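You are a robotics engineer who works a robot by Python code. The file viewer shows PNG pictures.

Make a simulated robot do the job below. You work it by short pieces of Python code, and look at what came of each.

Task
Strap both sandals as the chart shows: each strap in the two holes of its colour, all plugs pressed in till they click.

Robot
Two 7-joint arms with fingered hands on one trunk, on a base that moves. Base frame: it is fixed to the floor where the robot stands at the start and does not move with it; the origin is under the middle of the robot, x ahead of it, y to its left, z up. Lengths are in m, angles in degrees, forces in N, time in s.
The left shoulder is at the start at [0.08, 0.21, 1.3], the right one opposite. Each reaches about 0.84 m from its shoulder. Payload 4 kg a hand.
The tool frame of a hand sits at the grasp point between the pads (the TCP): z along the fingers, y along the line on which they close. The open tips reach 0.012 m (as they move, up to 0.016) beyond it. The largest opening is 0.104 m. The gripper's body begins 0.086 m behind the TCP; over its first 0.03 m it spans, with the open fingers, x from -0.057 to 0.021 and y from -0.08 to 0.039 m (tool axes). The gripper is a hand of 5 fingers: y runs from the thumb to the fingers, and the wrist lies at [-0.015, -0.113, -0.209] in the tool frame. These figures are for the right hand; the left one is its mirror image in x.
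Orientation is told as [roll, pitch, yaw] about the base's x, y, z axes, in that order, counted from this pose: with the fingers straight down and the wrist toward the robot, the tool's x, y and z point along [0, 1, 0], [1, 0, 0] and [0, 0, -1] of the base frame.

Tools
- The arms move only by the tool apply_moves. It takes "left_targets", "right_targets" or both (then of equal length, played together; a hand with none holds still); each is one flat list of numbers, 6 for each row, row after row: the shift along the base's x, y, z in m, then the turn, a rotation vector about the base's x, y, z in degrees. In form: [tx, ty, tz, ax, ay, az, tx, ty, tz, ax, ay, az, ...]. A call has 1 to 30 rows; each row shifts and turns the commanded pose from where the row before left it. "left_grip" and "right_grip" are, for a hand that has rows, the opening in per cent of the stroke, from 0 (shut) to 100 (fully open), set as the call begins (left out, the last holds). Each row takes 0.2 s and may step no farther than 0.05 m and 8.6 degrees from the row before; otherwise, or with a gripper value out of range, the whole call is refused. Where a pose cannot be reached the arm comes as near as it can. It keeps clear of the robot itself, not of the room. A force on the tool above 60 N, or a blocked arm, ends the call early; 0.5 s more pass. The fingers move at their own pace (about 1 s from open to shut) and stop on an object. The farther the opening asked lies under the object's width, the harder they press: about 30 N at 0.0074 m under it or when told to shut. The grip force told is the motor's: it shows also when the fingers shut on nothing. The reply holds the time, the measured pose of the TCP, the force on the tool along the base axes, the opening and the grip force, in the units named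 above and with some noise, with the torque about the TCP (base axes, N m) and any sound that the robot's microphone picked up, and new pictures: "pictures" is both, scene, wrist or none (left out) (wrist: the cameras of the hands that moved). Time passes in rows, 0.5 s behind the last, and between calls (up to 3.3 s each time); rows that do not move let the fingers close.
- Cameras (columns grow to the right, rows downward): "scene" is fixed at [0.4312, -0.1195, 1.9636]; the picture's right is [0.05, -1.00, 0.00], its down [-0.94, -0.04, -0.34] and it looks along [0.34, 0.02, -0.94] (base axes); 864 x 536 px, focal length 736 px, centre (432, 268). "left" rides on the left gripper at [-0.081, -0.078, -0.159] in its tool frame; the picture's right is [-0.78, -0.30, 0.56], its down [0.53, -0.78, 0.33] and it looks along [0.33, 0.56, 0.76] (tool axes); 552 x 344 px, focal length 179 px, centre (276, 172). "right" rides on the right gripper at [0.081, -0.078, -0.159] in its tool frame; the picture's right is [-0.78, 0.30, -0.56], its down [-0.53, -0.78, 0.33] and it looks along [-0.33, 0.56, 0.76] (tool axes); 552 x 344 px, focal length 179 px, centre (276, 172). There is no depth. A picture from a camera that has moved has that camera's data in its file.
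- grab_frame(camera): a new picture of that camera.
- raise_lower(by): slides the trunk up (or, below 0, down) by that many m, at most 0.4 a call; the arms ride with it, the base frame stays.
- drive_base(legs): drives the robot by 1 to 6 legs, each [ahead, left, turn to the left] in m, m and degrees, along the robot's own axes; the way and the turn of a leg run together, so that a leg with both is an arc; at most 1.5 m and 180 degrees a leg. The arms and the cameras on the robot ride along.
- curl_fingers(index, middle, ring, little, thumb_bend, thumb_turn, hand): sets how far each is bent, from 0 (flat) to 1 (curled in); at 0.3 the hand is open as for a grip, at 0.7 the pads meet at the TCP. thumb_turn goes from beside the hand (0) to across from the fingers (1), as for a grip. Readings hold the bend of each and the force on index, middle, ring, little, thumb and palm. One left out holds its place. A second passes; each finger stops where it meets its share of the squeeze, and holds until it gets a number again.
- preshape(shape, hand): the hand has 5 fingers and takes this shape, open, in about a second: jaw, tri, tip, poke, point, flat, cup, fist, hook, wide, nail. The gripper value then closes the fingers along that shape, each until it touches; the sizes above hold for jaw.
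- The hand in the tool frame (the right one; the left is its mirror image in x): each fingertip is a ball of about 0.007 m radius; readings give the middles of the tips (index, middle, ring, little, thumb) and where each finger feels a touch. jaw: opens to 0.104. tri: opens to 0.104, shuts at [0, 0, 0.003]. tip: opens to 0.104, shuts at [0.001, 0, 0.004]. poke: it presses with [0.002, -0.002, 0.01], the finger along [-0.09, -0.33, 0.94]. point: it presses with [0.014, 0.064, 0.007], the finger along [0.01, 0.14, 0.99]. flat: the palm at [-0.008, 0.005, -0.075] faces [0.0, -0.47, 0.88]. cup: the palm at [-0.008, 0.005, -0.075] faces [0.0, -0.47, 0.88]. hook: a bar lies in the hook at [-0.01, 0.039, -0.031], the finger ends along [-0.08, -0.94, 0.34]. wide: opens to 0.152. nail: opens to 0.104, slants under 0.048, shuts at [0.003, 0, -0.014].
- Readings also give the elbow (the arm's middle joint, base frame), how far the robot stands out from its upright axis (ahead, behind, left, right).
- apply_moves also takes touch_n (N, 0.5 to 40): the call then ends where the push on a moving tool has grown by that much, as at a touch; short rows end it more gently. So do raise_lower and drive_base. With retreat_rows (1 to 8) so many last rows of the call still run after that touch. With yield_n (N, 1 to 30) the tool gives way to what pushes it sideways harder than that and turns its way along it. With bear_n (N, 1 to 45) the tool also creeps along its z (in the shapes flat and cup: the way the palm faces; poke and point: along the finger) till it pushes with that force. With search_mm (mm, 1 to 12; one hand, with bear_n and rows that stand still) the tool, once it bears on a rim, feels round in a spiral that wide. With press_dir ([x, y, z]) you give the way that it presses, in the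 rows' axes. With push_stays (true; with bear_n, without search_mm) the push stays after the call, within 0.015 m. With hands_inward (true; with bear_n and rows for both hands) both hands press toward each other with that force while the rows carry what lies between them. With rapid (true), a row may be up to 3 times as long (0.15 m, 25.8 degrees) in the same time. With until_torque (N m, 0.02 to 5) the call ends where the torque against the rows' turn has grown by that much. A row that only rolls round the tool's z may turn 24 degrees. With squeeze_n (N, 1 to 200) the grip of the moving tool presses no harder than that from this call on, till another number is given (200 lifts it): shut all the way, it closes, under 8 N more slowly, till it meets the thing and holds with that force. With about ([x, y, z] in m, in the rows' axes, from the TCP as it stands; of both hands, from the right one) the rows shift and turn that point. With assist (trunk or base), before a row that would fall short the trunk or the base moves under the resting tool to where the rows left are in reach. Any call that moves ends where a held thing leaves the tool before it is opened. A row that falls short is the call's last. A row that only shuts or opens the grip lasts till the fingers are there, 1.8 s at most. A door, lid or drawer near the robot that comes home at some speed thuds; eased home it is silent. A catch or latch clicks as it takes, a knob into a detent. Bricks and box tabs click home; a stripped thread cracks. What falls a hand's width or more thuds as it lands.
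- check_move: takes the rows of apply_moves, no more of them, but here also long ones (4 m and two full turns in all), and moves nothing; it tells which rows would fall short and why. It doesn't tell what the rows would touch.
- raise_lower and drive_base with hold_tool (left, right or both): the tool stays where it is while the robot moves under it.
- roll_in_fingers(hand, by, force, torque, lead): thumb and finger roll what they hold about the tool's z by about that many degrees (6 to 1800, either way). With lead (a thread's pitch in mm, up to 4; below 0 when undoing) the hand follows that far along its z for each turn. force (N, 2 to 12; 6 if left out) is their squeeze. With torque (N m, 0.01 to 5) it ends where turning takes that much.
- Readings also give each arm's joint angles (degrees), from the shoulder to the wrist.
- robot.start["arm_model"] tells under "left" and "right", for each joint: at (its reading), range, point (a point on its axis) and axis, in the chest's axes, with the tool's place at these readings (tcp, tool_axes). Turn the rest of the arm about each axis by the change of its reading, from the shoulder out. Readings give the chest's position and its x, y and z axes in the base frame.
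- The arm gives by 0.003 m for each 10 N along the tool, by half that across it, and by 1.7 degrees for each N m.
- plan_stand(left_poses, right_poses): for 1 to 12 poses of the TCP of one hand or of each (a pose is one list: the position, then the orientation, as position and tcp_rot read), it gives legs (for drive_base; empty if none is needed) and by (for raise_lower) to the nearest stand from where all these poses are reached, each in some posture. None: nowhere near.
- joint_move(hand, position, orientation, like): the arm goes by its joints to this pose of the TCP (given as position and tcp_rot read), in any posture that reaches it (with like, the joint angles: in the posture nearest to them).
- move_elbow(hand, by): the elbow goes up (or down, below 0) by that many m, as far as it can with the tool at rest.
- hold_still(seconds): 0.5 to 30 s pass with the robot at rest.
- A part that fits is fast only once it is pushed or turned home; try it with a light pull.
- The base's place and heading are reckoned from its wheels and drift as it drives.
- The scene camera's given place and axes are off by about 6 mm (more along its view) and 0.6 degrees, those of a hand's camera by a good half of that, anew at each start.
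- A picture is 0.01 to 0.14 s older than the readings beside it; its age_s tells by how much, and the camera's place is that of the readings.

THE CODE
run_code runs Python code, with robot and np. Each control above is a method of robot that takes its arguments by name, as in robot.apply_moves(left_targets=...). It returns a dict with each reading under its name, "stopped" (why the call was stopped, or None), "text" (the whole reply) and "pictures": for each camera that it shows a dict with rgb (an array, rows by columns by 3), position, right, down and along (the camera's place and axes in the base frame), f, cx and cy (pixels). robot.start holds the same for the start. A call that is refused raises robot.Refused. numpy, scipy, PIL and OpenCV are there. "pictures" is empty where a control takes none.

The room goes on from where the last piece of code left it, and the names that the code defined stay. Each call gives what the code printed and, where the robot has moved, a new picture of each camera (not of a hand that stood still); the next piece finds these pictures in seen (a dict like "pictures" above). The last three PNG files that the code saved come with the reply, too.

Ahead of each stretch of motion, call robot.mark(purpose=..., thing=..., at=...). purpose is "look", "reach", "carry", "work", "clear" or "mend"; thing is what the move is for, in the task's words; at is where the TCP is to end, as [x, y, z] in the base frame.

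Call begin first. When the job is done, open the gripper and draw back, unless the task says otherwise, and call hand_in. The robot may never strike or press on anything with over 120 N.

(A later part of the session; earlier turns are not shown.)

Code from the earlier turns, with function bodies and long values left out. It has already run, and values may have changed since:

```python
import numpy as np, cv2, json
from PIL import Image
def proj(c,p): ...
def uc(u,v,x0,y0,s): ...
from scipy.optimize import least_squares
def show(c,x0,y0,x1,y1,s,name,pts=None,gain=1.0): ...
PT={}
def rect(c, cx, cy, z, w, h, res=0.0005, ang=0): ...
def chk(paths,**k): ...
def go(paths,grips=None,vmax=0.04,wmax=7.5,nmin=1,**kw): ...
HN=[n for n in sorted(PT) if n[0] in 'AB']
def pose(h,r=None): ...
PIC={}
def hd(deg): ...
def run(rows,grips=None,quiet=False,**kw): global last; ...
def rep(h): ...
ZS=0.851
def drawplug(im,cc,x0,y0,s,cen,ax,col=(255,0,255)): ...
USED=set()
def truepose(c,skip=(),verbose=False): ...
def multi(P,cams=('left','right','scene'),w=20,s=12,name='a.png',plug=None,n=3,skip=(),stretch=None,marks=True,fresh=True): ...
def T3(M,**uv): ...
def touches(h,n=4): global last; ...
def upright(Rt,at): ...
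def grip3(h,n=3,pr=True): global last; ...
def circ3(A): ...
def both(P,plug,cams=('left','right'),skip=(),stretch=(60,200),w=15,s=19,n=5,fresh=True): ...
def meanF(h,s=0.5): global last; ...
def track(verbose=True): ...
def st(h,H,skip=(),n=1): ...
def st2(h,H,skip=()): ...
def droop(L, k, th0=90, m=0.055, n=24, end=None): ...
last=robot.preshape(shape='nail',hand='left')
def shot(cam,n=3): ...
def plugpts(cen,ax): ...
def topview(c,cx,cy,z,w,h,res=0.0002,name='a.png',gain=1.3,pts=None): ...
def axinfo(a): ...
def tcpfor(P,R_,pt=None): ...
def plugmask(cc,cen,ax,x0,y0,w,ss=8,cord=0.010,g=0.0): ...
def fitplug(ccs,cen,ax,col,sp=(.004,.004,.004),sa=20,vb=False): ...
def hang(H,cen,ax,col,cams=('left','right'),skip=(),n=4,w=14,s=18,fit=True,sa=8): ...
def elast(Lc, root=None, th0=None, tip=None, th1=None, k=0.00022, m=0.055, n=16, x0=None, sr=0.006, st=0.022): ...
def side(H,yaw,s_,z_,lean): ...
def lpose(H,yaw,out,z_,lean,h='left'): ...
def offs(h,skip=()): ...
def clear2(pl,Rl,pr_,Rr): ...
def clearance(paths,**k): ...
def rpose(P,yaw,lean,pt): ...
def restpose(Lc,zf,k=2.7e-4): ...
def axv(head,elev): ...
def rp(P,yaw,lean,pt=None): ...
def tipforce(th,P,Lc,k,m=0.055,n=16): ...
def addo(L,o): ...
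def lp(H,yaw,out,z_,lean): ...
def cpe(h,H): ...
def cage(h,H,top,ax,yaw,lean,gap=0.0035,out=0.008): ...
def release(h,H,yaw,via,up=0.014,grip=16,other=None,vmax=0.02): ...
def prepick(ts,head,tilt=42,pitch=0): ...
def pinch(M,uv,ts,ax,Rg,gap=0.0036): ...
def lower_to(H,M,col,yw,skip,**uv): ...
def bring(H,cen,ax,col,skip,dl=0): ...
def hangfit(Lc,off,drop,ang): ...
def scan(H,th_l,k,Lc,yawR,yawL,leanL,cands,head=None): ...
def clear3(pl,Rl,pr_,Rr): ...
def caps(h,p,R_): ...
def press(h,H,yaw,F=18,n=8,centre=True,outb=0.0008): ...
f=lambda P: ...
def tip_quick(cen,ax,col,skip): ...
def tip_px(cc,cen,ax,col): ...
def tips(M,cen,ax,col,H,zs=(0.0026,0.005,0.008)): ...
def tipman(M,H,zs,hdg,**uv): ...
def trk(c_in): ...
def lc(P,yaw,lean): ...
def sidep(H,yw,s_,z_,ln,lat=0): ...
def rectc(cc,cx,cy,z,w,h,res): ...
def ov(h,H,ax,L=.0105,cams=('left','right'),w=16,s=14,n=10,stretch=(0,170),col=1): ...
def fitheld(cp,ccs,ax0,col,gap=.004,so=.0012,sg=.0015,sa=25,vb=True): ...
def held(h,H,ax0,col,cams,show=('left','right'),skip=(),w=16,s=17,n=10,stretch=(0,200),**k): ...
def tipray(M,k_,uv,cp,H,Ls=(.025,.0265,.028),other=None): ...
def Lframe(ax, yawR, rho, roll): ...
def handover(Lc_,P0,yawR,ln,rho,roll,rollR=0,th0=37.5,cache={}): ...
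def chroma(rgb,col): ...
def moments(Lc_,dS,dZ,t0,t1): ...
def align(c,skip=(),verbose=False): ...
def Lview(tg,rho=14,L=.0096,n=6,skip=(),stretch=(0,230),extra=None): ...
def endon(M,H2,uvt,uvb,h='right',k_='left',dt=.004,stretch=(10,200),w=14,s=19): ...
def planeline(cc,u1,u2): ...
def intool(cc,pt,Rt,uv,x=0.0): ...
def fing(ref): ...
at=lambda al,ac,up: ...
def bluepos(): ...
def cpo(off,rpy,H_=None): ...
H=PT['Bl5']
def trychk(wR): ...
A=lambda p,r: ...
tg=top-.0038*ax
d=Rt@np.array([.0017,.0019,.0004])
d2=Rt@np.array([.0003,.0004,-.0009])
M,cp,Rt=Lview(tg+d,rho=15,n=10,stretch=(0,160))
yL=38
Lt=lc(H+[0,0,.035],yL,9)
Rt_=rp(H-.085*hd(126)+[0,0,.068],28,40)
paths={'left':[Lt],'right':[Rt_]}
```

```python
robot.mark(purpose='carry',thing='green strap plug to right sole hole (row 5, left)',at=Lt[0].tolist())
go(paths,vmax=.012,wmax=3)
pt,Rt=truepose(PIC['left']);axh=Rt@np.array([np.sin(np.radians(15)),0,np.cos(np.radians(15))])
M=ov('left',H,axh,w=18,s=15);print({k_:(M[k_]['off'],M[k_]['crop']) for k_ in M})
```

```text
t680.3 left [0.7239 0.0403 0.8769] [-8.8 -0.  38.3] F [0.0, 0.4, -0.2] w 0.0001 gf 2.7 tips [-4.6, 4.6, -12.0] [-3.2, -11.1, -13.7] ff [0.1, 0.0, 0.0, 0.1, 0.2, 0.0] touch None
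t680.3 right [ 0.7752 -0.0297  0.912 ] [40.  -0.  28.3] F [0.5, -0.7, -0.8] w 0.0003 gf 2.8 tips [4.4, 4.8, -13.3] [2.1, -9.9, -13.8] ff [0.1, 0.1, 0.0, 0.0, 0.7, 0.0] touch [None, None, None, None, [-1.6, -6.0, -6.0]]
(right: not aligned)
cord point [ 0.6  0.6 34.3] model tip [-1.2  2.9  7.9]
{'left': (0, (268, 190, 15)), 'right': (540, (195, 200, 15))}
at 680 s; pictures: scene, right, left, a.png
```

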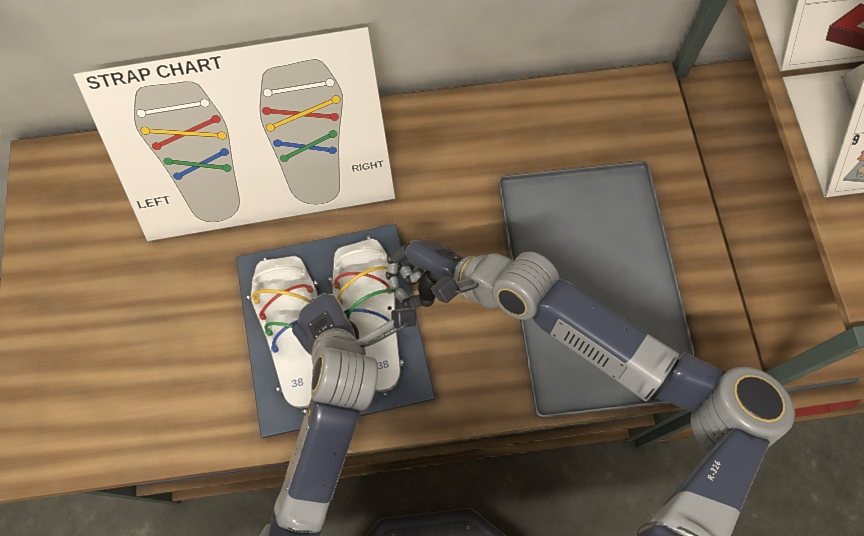

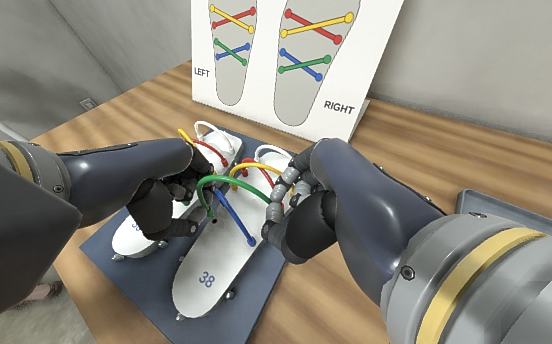

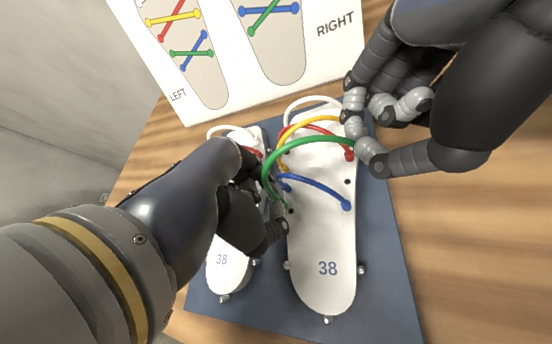

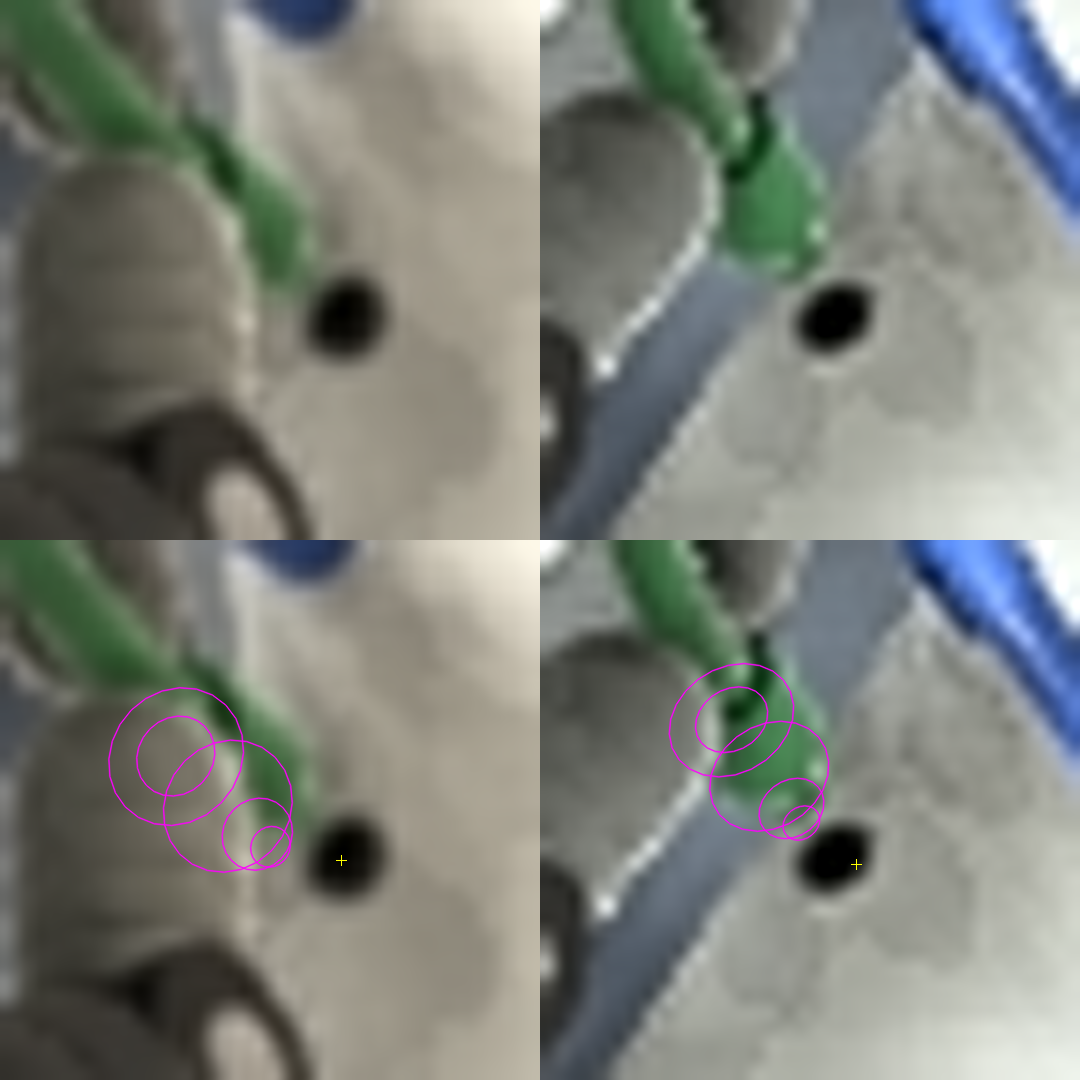

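```python
def tie(M,H,**uv):
    for k_,p in uv.items():
        u=np.array(uc(p[0]-M[k_]['off'],p[1],*M[k_]['crop']));d=u-proj(M[k_],H);M[k_]['cx']+=d[0];M[k_]['cy']+=d[1];print(k_,'tied by',d.round(2),(proj(M[k_],H)-u).round(2))
def over(M,cen,ax,w,s,stretch=(0,170),name='a.png',P=None):
    ims=[];ov_=[]
    for k_,cc in M.items():
        x0,y0,s=cc['crop'];d=dict(cc);d['rgb']=np.clip((cc['rgb']-stretch[0])*255/(stretch[1]-stretch[0]),0,255)
        im=show(d,x0,y0,x0+2*w,y0+2*w,s,None);ims.append(im.copy());drawplug(im,cc,x0,y0,s,cen,ax)
        if P is not None:
            u=(proj(cc,P)-[x0,y0])*s;cv2.drawMarker(im,(int(u[0]),int(u[1])),(255,255,0),cv2.MARKER_CROSS,11,1)
        ov_.append(im)
    Image.fromarray(np.vstack([np.hstack(ims),np.hstack(ov_)])).save(name)
tie(M,H,left=(346,318),right=(836,317))
t1=T3(M,left=(180,186),right=(722,146));t2=T3(M,left=(241,240),right=(768,222));t3=T3(M,left=(284,273),right=(796,266))
for t in (t1,t2,t3):print(((t[0]-H)*1000).round(1),t[1])
e=t3[0]-t1[0];ax=e/np.linalg.norm(e);print(np.linalg.norm(e),axinfo(ax))
over(M,t1[0]+.006*ax,ax,18,15,P=H)
```

```text
left tied by [ 0.32 -0.11] [0. 0.]
right tied by [-1.36 -0.45] [0. 0.]
[ 2.1  1.1 31.2] [0.0003, 0.0003]
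[ 1.2  1.6 17.7] [0.0003, 0.0003]
[ 0.6  1.  10.4] [0.0004, 0.0004]
0.020911481440935804 heading -174 elev -86
at 680 s; pictures: a.png
```

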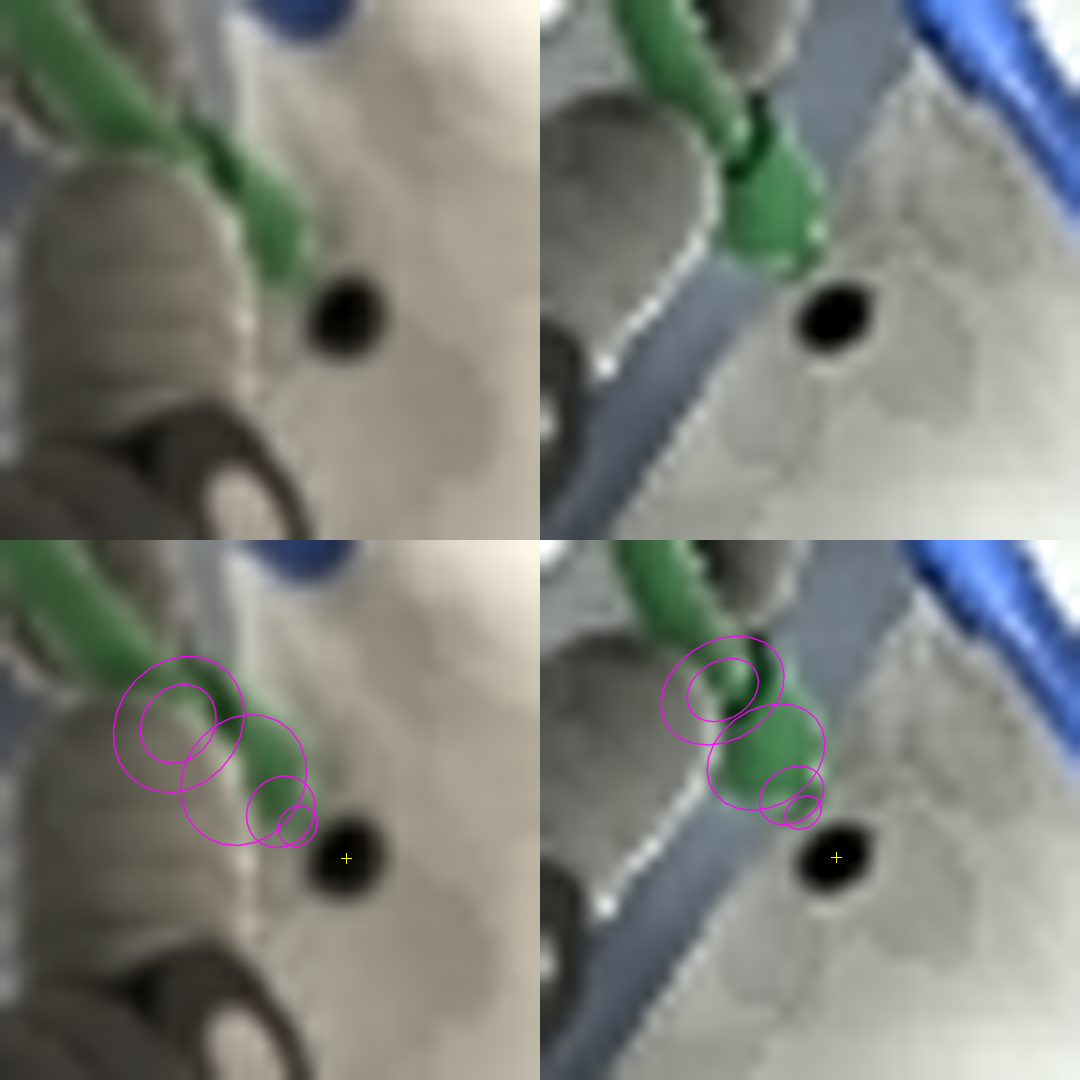

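```python
robot.mark(purpose='work',thing='green strap plug into right sole hole (row 5, left)',at=(pose('left')[0]+[-.001,-.001,-.012]).tolist())
run({'left':[[-.0004,-.0005,-.002,0,0,0]]*2+[[0,0,-.0025,0,0,0]]*2+[[-.0003,0,-.0025,0,0,0]]},touch_n=2.5)
print(cpe('left',H)*1000)
M0=M
M=multi(H+[0,0,.012],cams=('left','right'),n=10,w=15,s=18,marks=False,stretch=(0,170))
print('right moved',(M['right']['position']-M0['right']['position'])*1000)
cr=M['right']['crop'];rgb=M['right']['rgb'];M['right']=dict(M0['right']);M['right']['rgb']=rgb;M['right']['crop']=cr;M['right']['off']=540
over(M,H+[0,0,.0135],np.array([0,0,-1.]),15,18,P=H)
```

```text
t681.8 left [0.7241 0.0384 0.8674] [-8.8 -0.  38.3] F [0.1, 0.4, 0.4] w 0.0001 gf 2.9 tips [-4.6, 4.6, -12.0] [-3.2, -10.9, -15.4] ff [2.1, 0.1, 0.0, 0.0, 0.1, 0.0] touch [[-1.0, -0.6, -6.4], None, None, None, None]
[-1.0604 -1.056  24.0985]
(right: not aligned)
right moved [ 0.3003 -0.2029  0.3986]
at 682 s; pictures: scene, left, a.png
```

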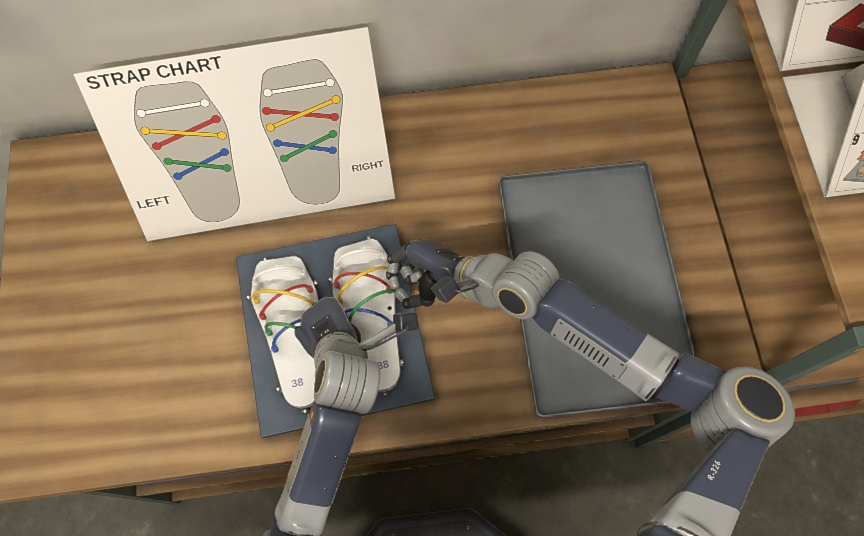

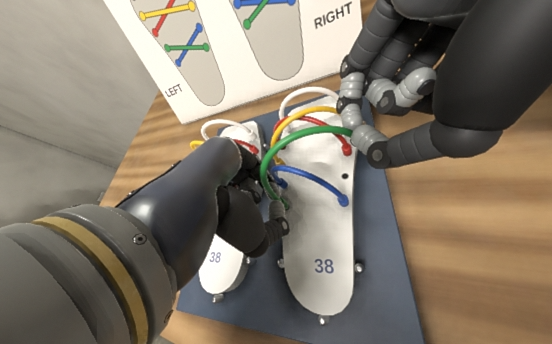

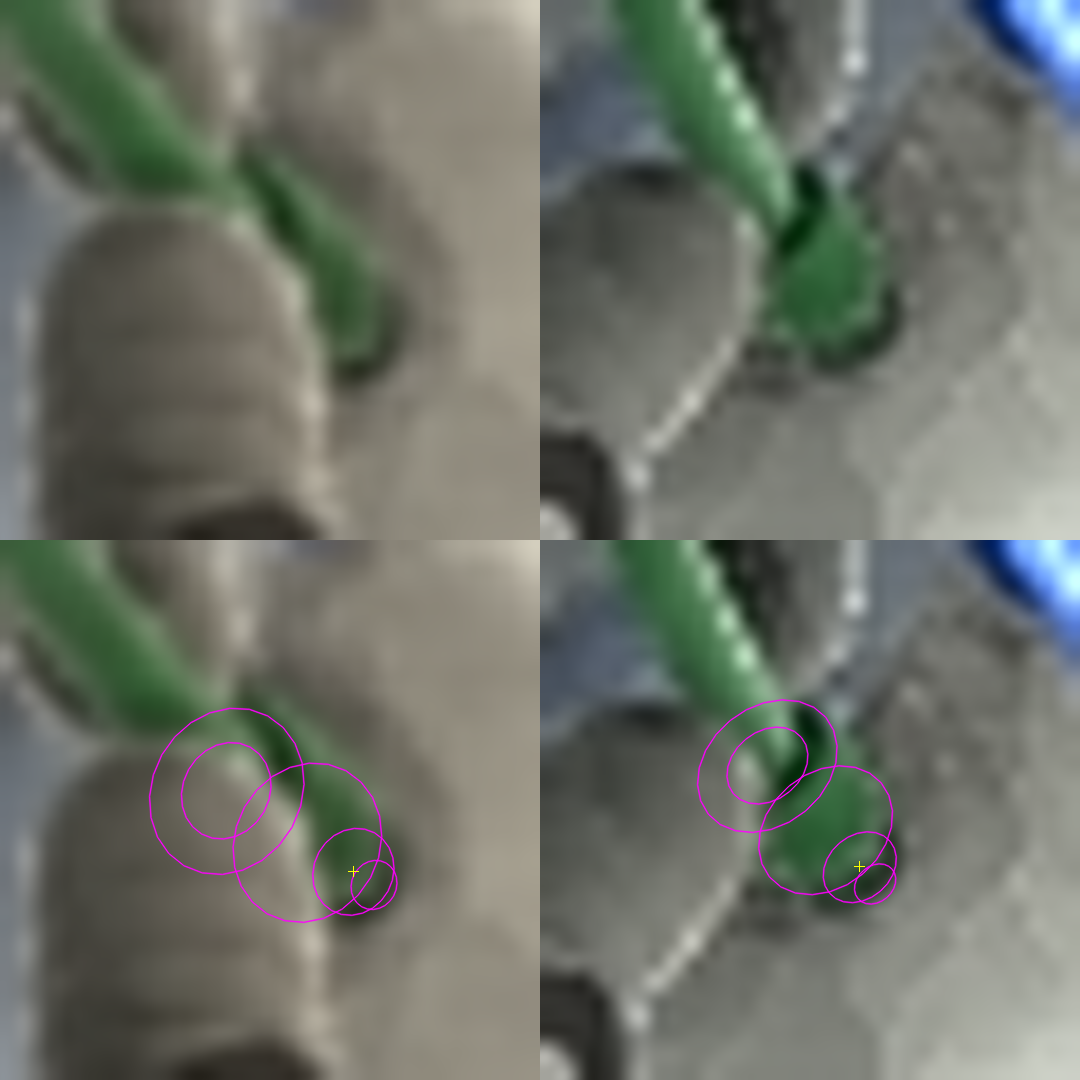

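```python
print(last['t'], pose('left')[0], pose('right')[0])
t1=T3(M,left=(226,230),right=(762,222));t2=T3(M,left=(303,292),right=(818,288))
for t in (t1,t2):print(((t[0]-H)*1000).round(1),t[1])
e=t2[0]-t1[0];ax=e/np.linalg.norm(e);print(axinfo(ax))
over(M,t1[0]+.006*ax,ax,15,18,P=H)
```

```text
681.8 [0.7241 0.0385 0.8673] [ 0.7755 -0.03    0.9123]
[ 0.1 -2.9 25. ] [0.0002, 0.0002]
[-0.2 -1.7 11.4] [0.0002, 0.0002]
heading 103 elev -85
at 682 s; pictures: a.png
```

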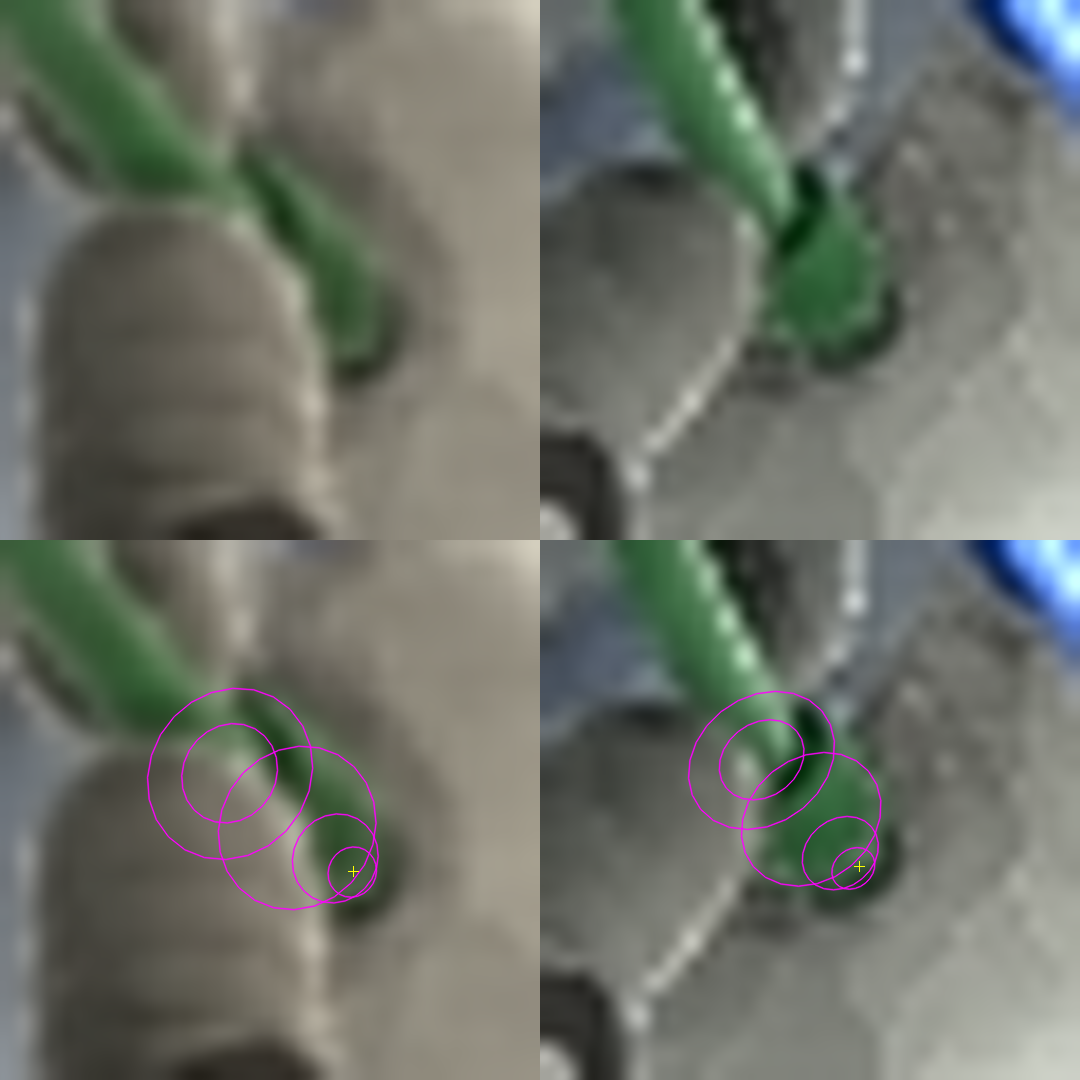

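```python
robot.mark(purpose='work',thing='green strap plug into right sole hole (row 5, left)',at=(pose('left')[0]+[0,0,-.012]).tolist())
r=run({'left':[[0]*6]*9},bear_n=20,press_dir=[0,0,-1]);print('cord point-H',(cpe('left',H)*1000).round(1),'F',last['left_contact_force'],r.get('heard'))
M=multi(H+[0,0,.008],cams=('left','right'),n=10,w=15,s=18,marks=False,stretch=(0,170))
cr=M['right']['crop'];rgb=M['right']['rgb'];M['right']=dict(M0['right']);M['right']['rgb']=rgb;M['right']['crop']=cr;M['right']['off']=540
over(M,H+[0,0,.006],np.array([0,0,-1.]),15,18,P=H)
```

```text
t683.9 left [0.7234 0.039  0.8554] [-9.4 -0.7 38.3] F [-2.28, 1.03, 12.37] w 0.0018 gf 3.2 tips [-3.6, 4.5, -14.4] [-3.1, -12.5, -16.5] ff [9.7, 0.0, 0.1, 0.1, 13.5, 0.0] touch [[-1.9, -1.8, -9.5], None, None, None, [-2.7, -6.0, -9.4]]
   >>  {'heard': 'snap'}
cord point-H [-1.4 -1.1 12.4] F [-4.4, 0.1, 20.1] snap
(right: not aligned)
at 684 s; pictures: scene, left, a.png
```

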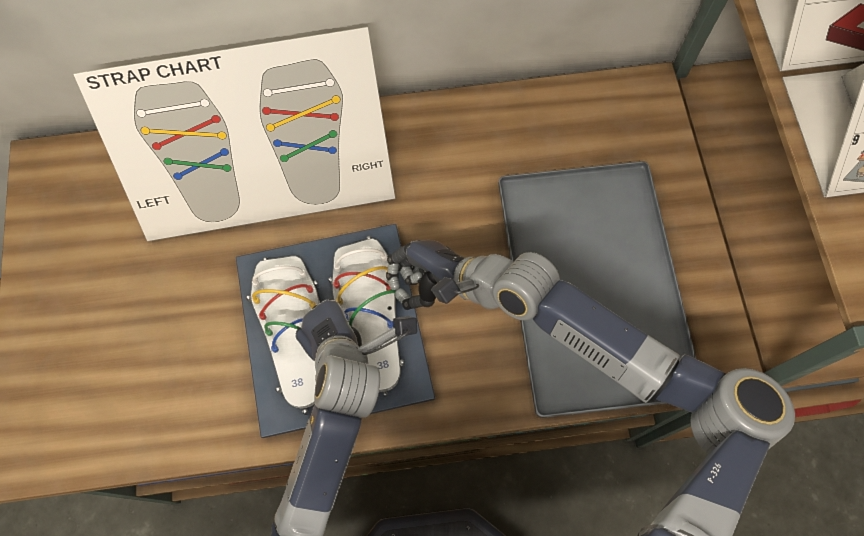

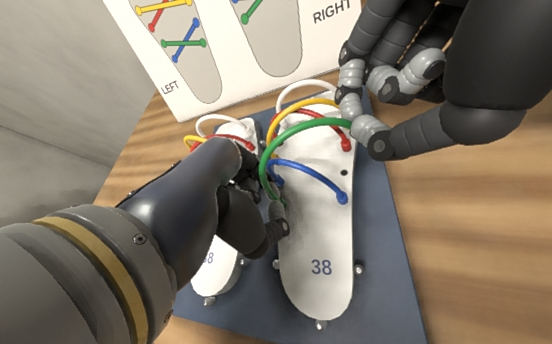

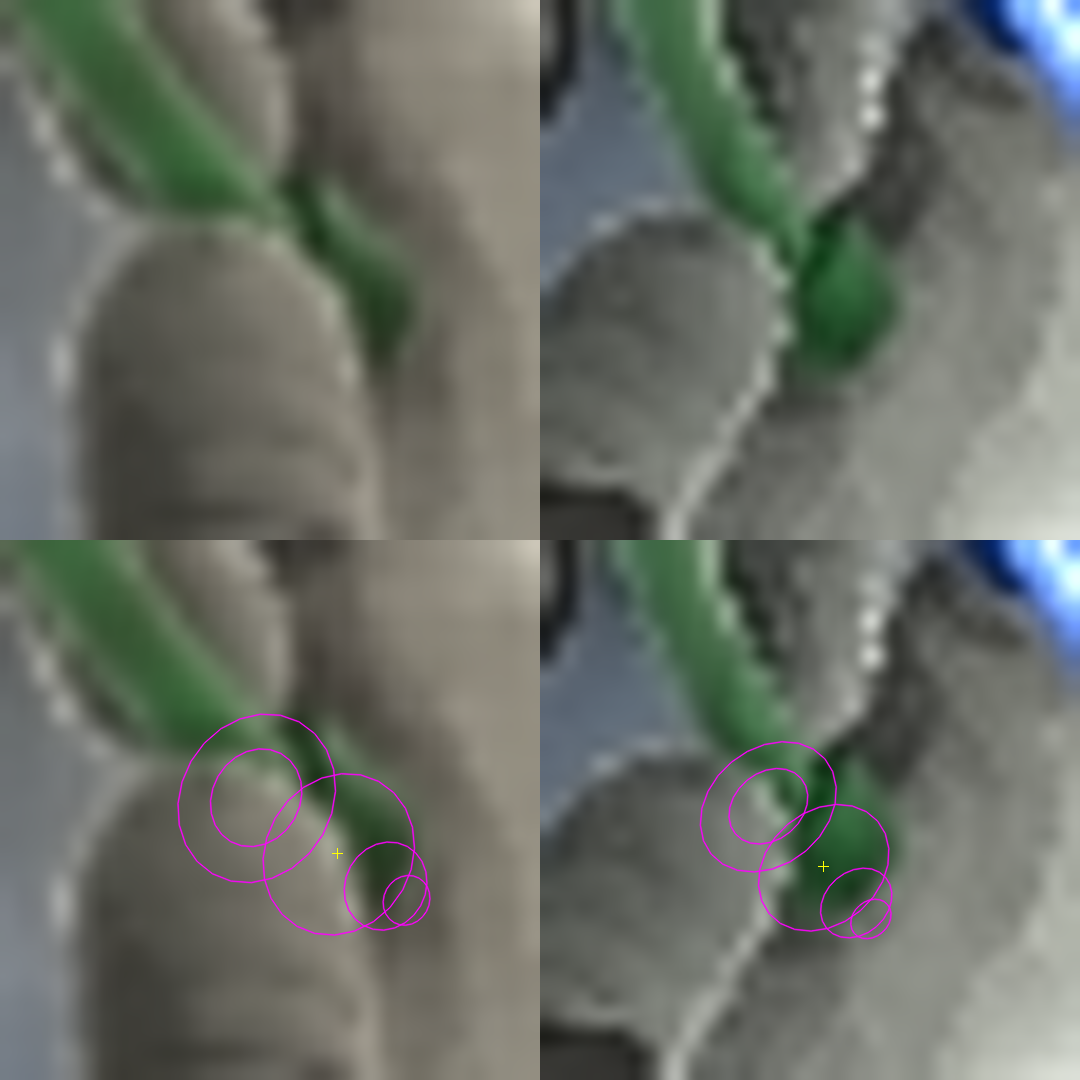

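```python
USED.add('Bl5');H2=PT['Br4']
p,Rc=pose('left');p=p+[0,0,.003];od=hd(yL+90)
Lsb=lc(np.array([0.735,0.128,0.958]),10,12)
pl=[(p+.004*od+[0,0,.002],Rc),(p+.013*od+[0,0,.018],Rc),(p+.022*od+[0,0,.066],Rc),Lsb]
tgt=cpo([-5,5,42],[42,3,14])
pr0=pose('right');prr=[(pr0[0]+[0,0,.001],pr0[1]),tgt]
chk({'left':[(p,Rc)]+pl,'right':prr},vmax=.02,wmax=4);print(clearance({'left':[(p,Rc)]+pl,'right':prr},vmax=.02,wmax=4))
print({n:PT[n].round(4) for n in ('Br1','Br2','Br3','Br4','Br5','Bl2','Ar4','Ar5')})
```

```text
left 12 rows; model err 0.0 q end [ -13.   36.   21.  102.    2. -100.   -3.] elbow [0.44 0.08 0.93]
right 12 rows; model err 0.0 q end [ 35.  45. -73.  89.  48. -50.  52.] elbow [ 0.53 -0.42  0.96]
every row is in reach
left fingertips at the last pose, as now bent (base frame): [[0.741, 0.131, 0.954], [0.731, 0.149, 0.989], [0.725, 0.166, 0.994], [0.722, 0.179, 0.997], [0.725, 0.129, 0.956]]
right fingertips at the last pose, as now bent (base frame): [[0.774, -0.018, 0.894], [0.775, -0.054, 0.917], [0.777, -0.072, 0.91], [0.778, -0.084, 0.908], [0.76, -0.024, 0.895]]
[0.042 0.042 0.037 0.031 0.031 0.038 0.048 0.059 0.072 0.085 0.1   0.117 0.125]
{'Br1': array([ 0.852 , -0.0053,  0.851 ]), 'Br2': array([ 0.8262, -0.0166,  0.851 ]), 'Br3': array([ 0.7977, -0.0191,  0.851 ]), 'Br4': array([ 0.769, -0.021,  0.851]), 'Br5': array([ 0.7409, -0.0246,  0.851 ]), 'Bl2': array([0.8014, 0.0647, 0.851 ]), 'Ar4': array([0.7373, 0.0939, 0.851 ]), 'Ar5': array([0.7095, 0.0894, 0.851 ])}
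at 684 s; pictures: scene
```

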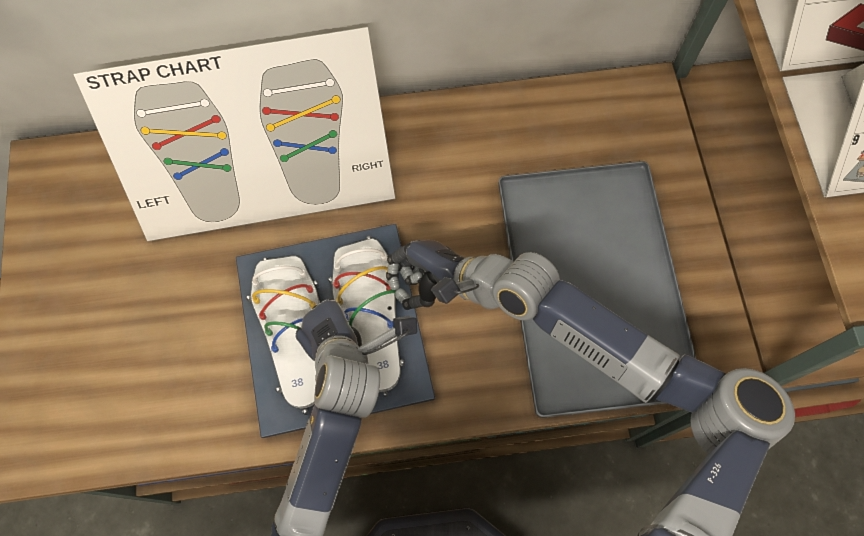

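```python
robot.mark(purpose='work',thing='green strap plug (light pull check)',at=(pose('left')[0]+[0,0,.004]).tolist())
run({'left':[[0,0,.006,0,0,0]]*2+[[0,0,.001,0,0,0]]},quiet=True);print('pull: cord point-H',(cpe('left',H)*1000).round(1),'F',last['left_contact_force'])
p,Rc=pose('left')
pl=[(p+.004*od+[0,0,.002],Rc),(p+.013*od+[0,0,.018],Rc),(p+.022*od+[0,0,.066],Rc),Lsb]
robot.mark(purpose='carry',thing='green strap second plug to right sole hole (row 4, right)',at=tgt[0].tolist())
go({'left':pl,'right':prr},grips={'left':16},vmax=.02,wmax=4)
print(H2,cpe('right',H2)*1000)
M=multi(H2+[0,0,.022],cams=('left','right'),n=12,w=17,s=16,marks=False,stretch=(0,200))
print({k_:(M[k_]['off'],M[k_]['crop']) for k_ in M})
for k_ in M:
    print(k_,[((proj(M[k_],P_)-M[k_]['crop'][:2])*16+[M[k_]['off'],0]).round() for P_ in (H2,H2+cpe('right',H2))])
show(M['left'],300,90,500,230,5,'b.png')
```

```text
pull: cord point-H [-1.8 -0.9 15.6] F [0.4, 1.4, 1.8]
t687.4 left [0.7382 0.132  0.9482] [-12.1   0.   10.1] F [-0.6, 0.2, 0.5] w 0.0168 gf 0.0 tips [-3.0, 16.1, -14.2] [-3.1, -15.4, -14.7] ff [0.0, 0.0, 0.0, 0.0, 0.0, 0.0] touch None
t687.4 right [ 0.7686 -0.0137  0.8831] [41.8  3.1 13.8] F [0.5, 0.1, 0.3] w 0.0003 gf 3.0 tips [3.8, 5.1, -12.1] [2.1, -9.9, -13.8] ff [0.0, 0.0, 0.1, 0.0, 0.7, 0.1] touch [None, None, None, None, [-2.5, -5.0, -7.2]]
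(right: not aligned)
[ 0.769 -0.021  0.851] [-1.8119  4.8444 40.8628]
(left: not aligned)
(right: not aligned)
{'left': (0, (387, 149, 16)), 'right': (544, (262, 195, 16))}
(right: not aligned)
left [array([228., 398.]), array([272., 209.])]
(right: not aligned)
right [array([850., 389.]), array([707., 156.])]
at 687 s; pictures: scene, right, left, a.png, b.png
```

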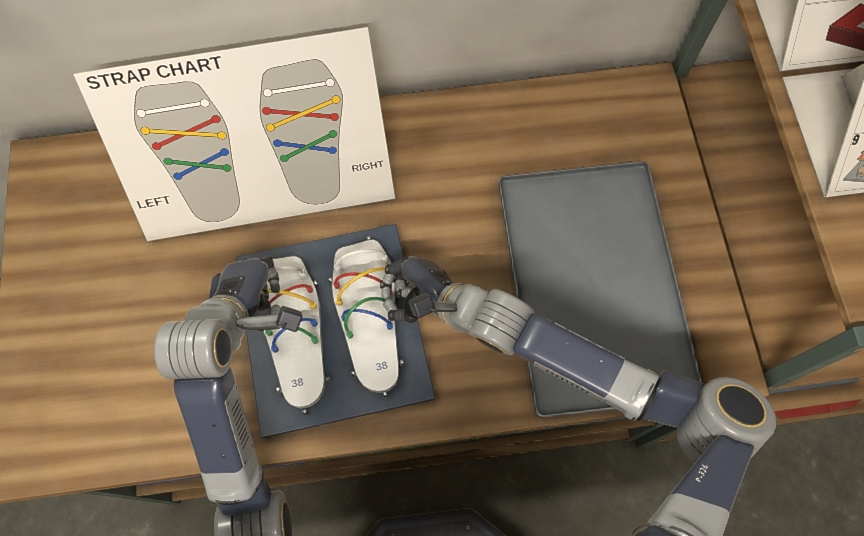

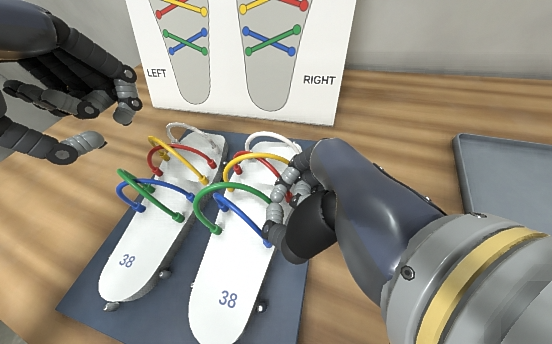

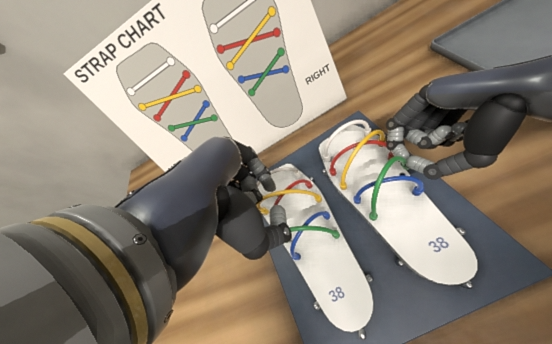

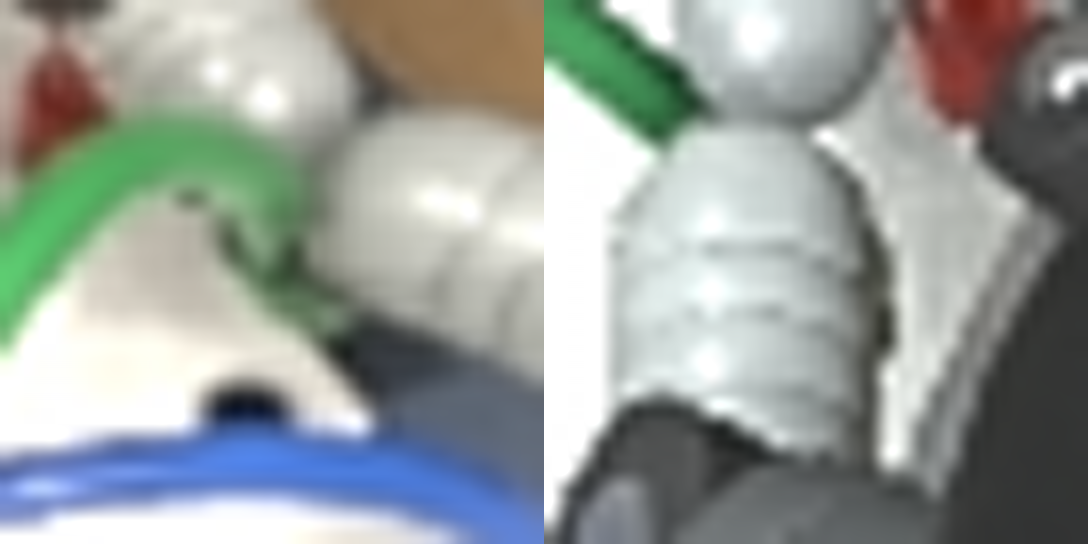

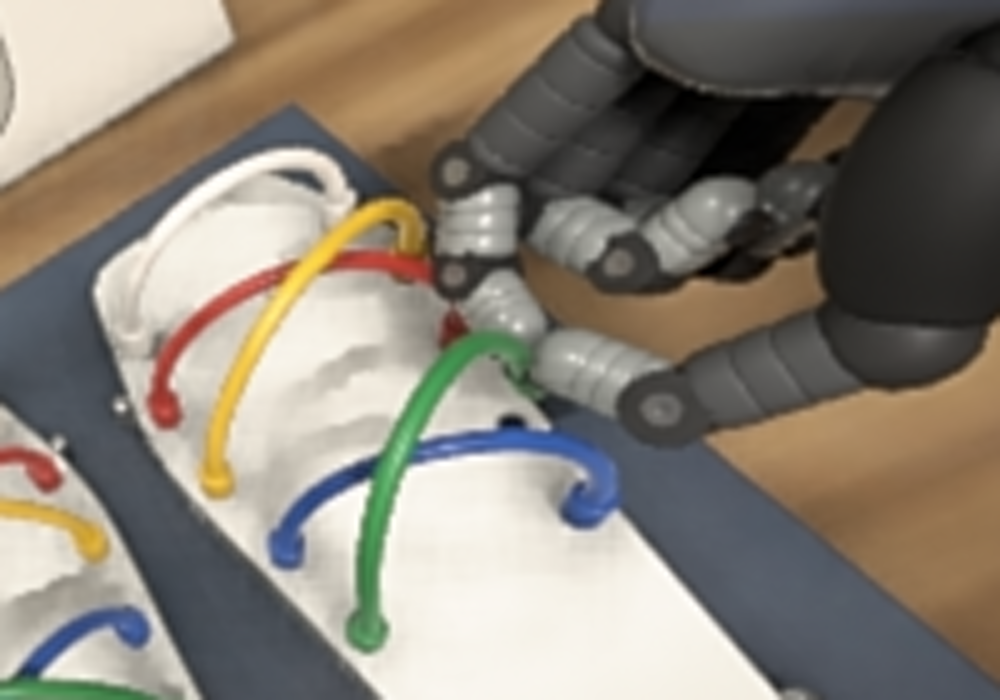

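```python
cold=PIC['scene'];print(cold['g']['t'] if 'g' in cold and 't' in cold['g'] else None)
cnew,_=shot('scene',12)
res=.0003;cx_,cy_=.75,.02
A0=rect(cold,cx_,cy_,ZS,.16,.32,res=res).astype(np.float32);A1=rect(cnew,cx_,cy_,ZS,.16,.32,res=res).astype(np.float32)
print(A0.shape)
Image.fromarray(np.clip(np.hstack([A0,A1]),0,255).astype(np.uint8)).save('a.png')
```

```text
None
(1066, 533, 3)
at 687 s; pictures: a.png
```

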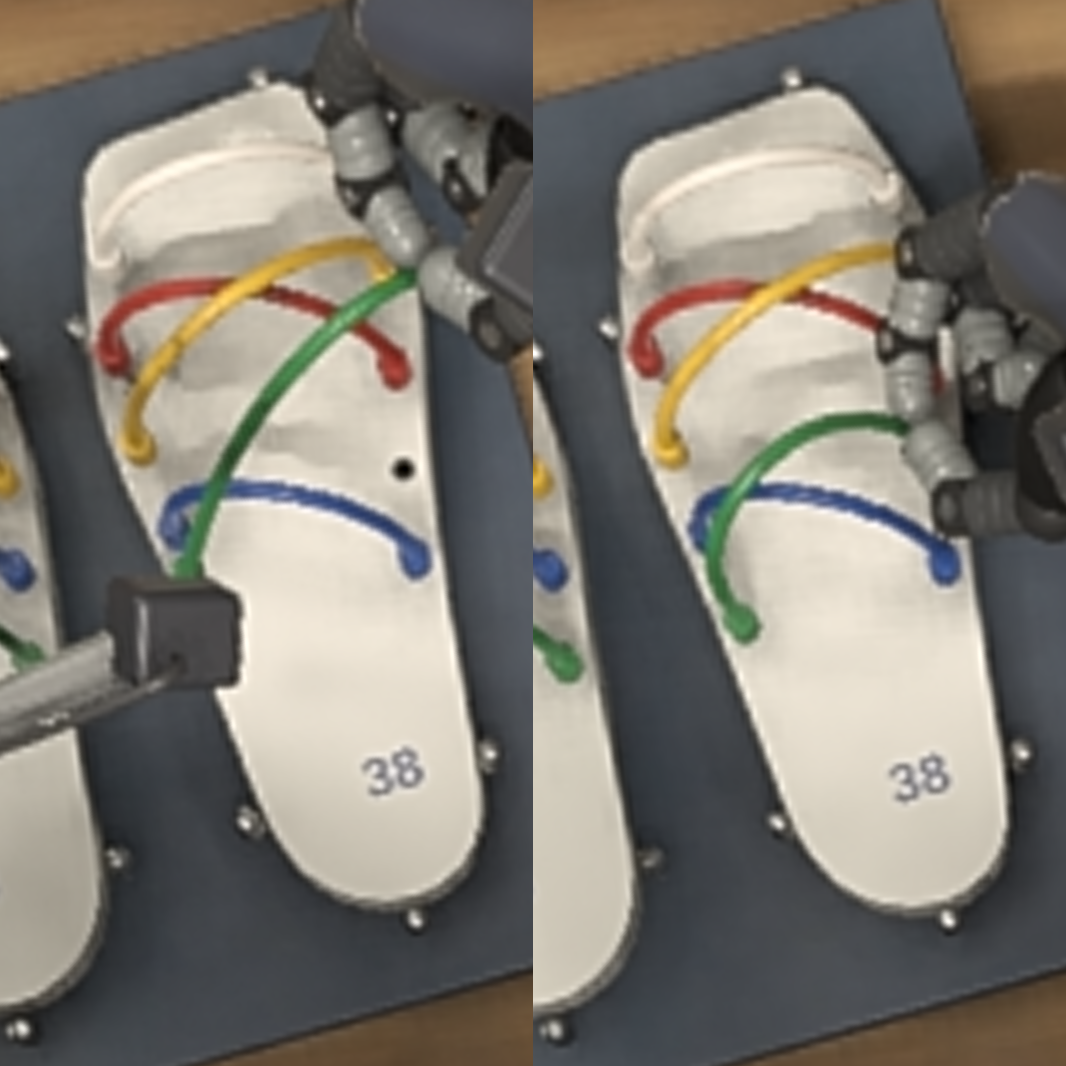

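```python
def pm(A0,A1,u,v,r=26,sr=14):
    T=A0[v-r:v+r,u-r:u+r];S_=A1[v-r-sr:v+r+sr,u-r-sr:u+r+sr]
    q=cv2.matchTemplate(S_,T,cv2.TM_CCOEFF_NORMED);j,i=np.unravel_index(q.argmax(),q.shape)
    f=lambda a,b,c_:0.5*(a-c_)/(a-2*b+c_)
    return np.array([i-sr+f(*q[j,i-1:i+2]),j-sr+f(*q[j-1:j+2,i])]),q.max()
W=lambda u,v:np.array([cx_-(v-533)*res,cy_-(u-266.5)*res])
st=[]
for u,v in [(492,752),(414,922),(258,70),(70,328),(118,858)]:
    d,q=pm(A0,A1,u,v,r=12);print('pin',d.round(1),q.round(2));st.append(d)
st=np.median(st,0);P=[];Q=[]
for u,v,r_ in [(393,772,36),(416,562,20),(141,447,20),(114,358,20),(108,165,30),(330,880,34),(460,860,30)]:
    d,q=pm(A0,A1,u,v,r=r_);print((u,v),(d-st).round(1),q.round(2));P.append(W(u,v));Q.append(W(*(np.array([u,v])+d-st)))
P=np.array(P[:5]);Q=np.array(Q[:5]);m=P.mean(0)
Tf=lambda x,P:(P-m)@np.array([[np.cos(x[2]),np.sin(x[2])],[-np.sin(x[2]),np.cos(x[2])]])+m+x[:2]
x=least_squares(lambda x:(Tf(x,P)-Q).ravel()*1000,np.zeros(3),x_scale=1e-3).x;print(x[:2]*1000,np.degrees(x[2]),((Tf(x,P)-Q)*1000).round(2))
PTold={n:PT[n].copy() for n in PT}
for n in HN:
    if n[0]=='B':PT[n]=np.r_[Tf(x,PTold[n][None,:2])[0],ZS]
H2=PT['Br4'];print(H2,(H2-PTold['Br4'])*1000)
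for k_ in M:
    print(k_,[((proj(M[k_],P_)-M[k_]['crop'][:2])*16+[M[k_]['off'],0]).round() for P_ in (H2,)])
```

```text
pin [-0.1 -0.6] 0.98
pin [-0.4 -0.2] 0.99
pin [0.2 0.2] 1.0
pin [-0.5  0.4] 0.99
pin [0.7 0.5] 0.79
(393, 772) [-5.9  5.7] 0.98
(416, 562) [-2.8  6.2] 0.98
(141, 447) [-0.7  2.8] 0.87
(114, 358) [-0.4  0.1] 0.88
(108, 165) [2.3 2. ] 0.99
(330, 880) [-4.8  5.5] 1.0
(460, 860) [-5.1  3.7] 0.99
[-1.0134  0.451 ] -0.8086043134474874 [[ 0.03 -0.01]
 [ 0.09  0.04]
 [ 0.23  0.18]
 [-0.46 -0.11]
 [ 0.11 -0.1 ]]
[ 0.7673 -0.0206  0.851 ] [-1.7283  0.493   0.    ]
left [array([231., 416.])]
right [array([832., 406.])]
at 687 s; pictures: none, as the robot has not moved
```

```python
M=multi(H2+[0,0,.022],cams=('left','right'),n=20,w=13,s=22,marks=False,stretch=(0,190))
print({k_:(M[k_]['off'],M[k_]['crop']) for k_ in M})
for k_ in M:
    print(k_,[((proj(M[k_],P_)-M[k_]['crop'][:2])*22+[M[k_]['off'],0]).round() for P_ in (H2,H2+cpe('right',H2))])
im0=np.array(Image.open('a.png'));ims=[]
for k_ in M:
    cc=M[k_];x0,y0,s=cc['crop'];g=cc['rgb'][...,1]-(cc['rgb'][...,0]+cc['rgb'][...,2])/2;g=g/(cc['rgb'].mean(2)+25);d=dict(cc);d['rgb']=np.clip(np.dstack([g*900]*3),0,255)
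    ims.append(show(d,x0,y0,x0+26,y0+26,s,None))
Image.fromarray(np.vstack([im0,np.hstack(ims)])).save('a.png')
```

```text
(left: not aligned)
(right: not aligned)
{'left': (0, (391, 154, 22)), 'right': (572, (264, 200, 22))}
(right: not aligned)
left [array([230., 463.]), array([287., 177.])]
(right: not aligned)
right [array([925., 449.]), array([751., 104.])]
at 687 s; pictures: a.png
```

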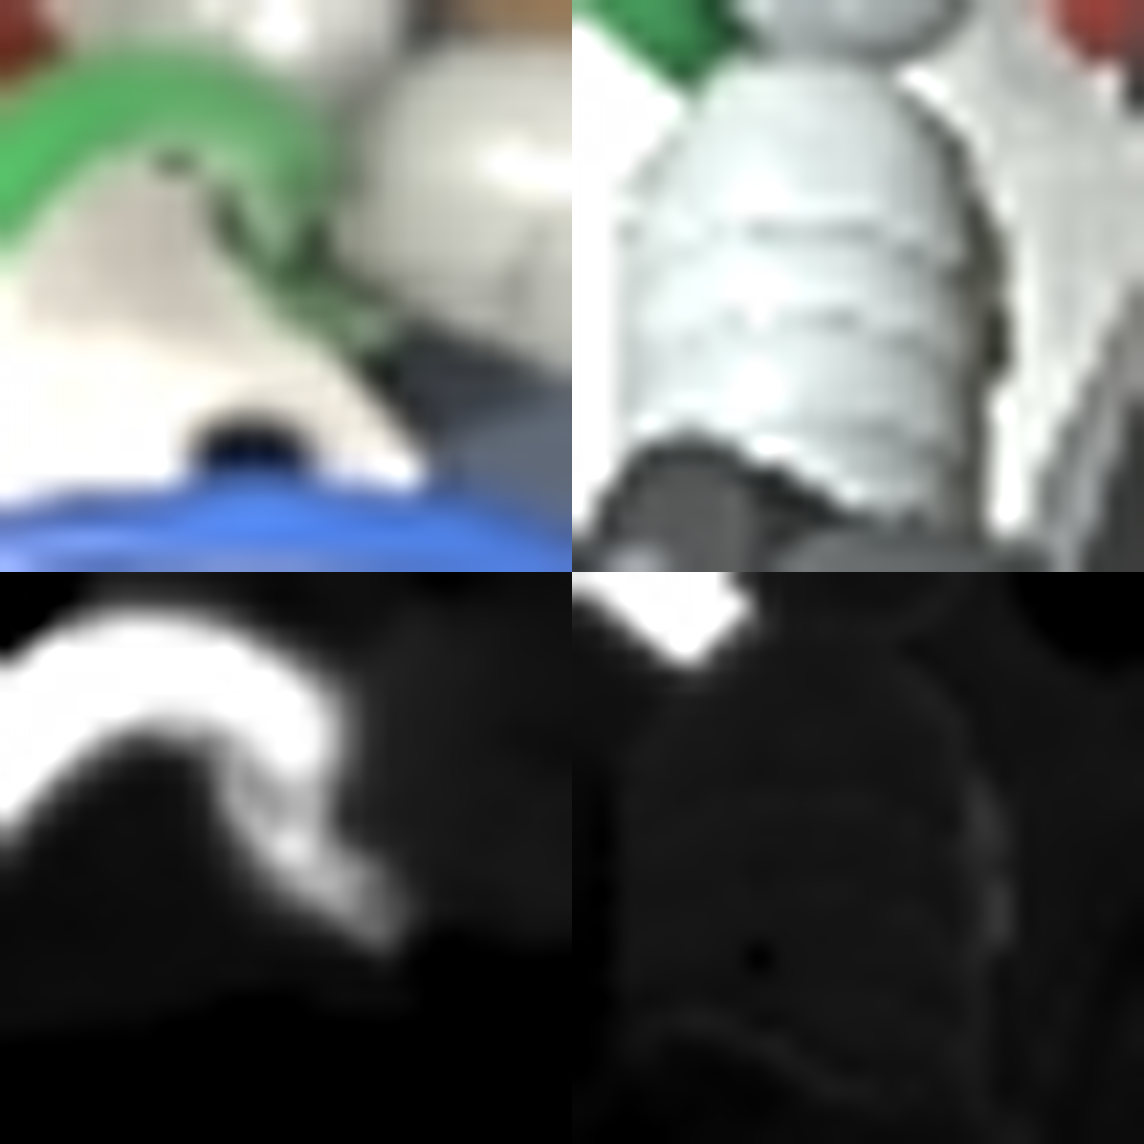

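```python
tie(M,H2,left=(251,458))
cp=H2+cpe('right',H2);pt,Rt=truepose(PIC['right'])
o=tipray(M,'right',(975,365),cp,H2,Ls=(.0255,.027,.0285),other='left')
tip,ax=o[1];print('tool',Rt.T@ax)
over(M,tip-.016*ax,ax,13,22,stretch=(0,190),P=H2)
```

```text
left tied by [ 0.96 -0.19] [0. 0.]
(right: not aligned)
(right: not aligned)
0.0255 tip-H [ 0.6 -4.5 17. ] heading -86 elev -70 [384. 307.]
0.027 tip-H [ 1.1 -4.1 15.2] heading -82 elev -72 [366. 316.]
0.0285 tip-H [ 1.6 -3.6 13.6] heading -78 elev -73 [348. 324.]
tool [-0.8668  0.0194  0.4983]
at 687 s; pictures: a.png
```

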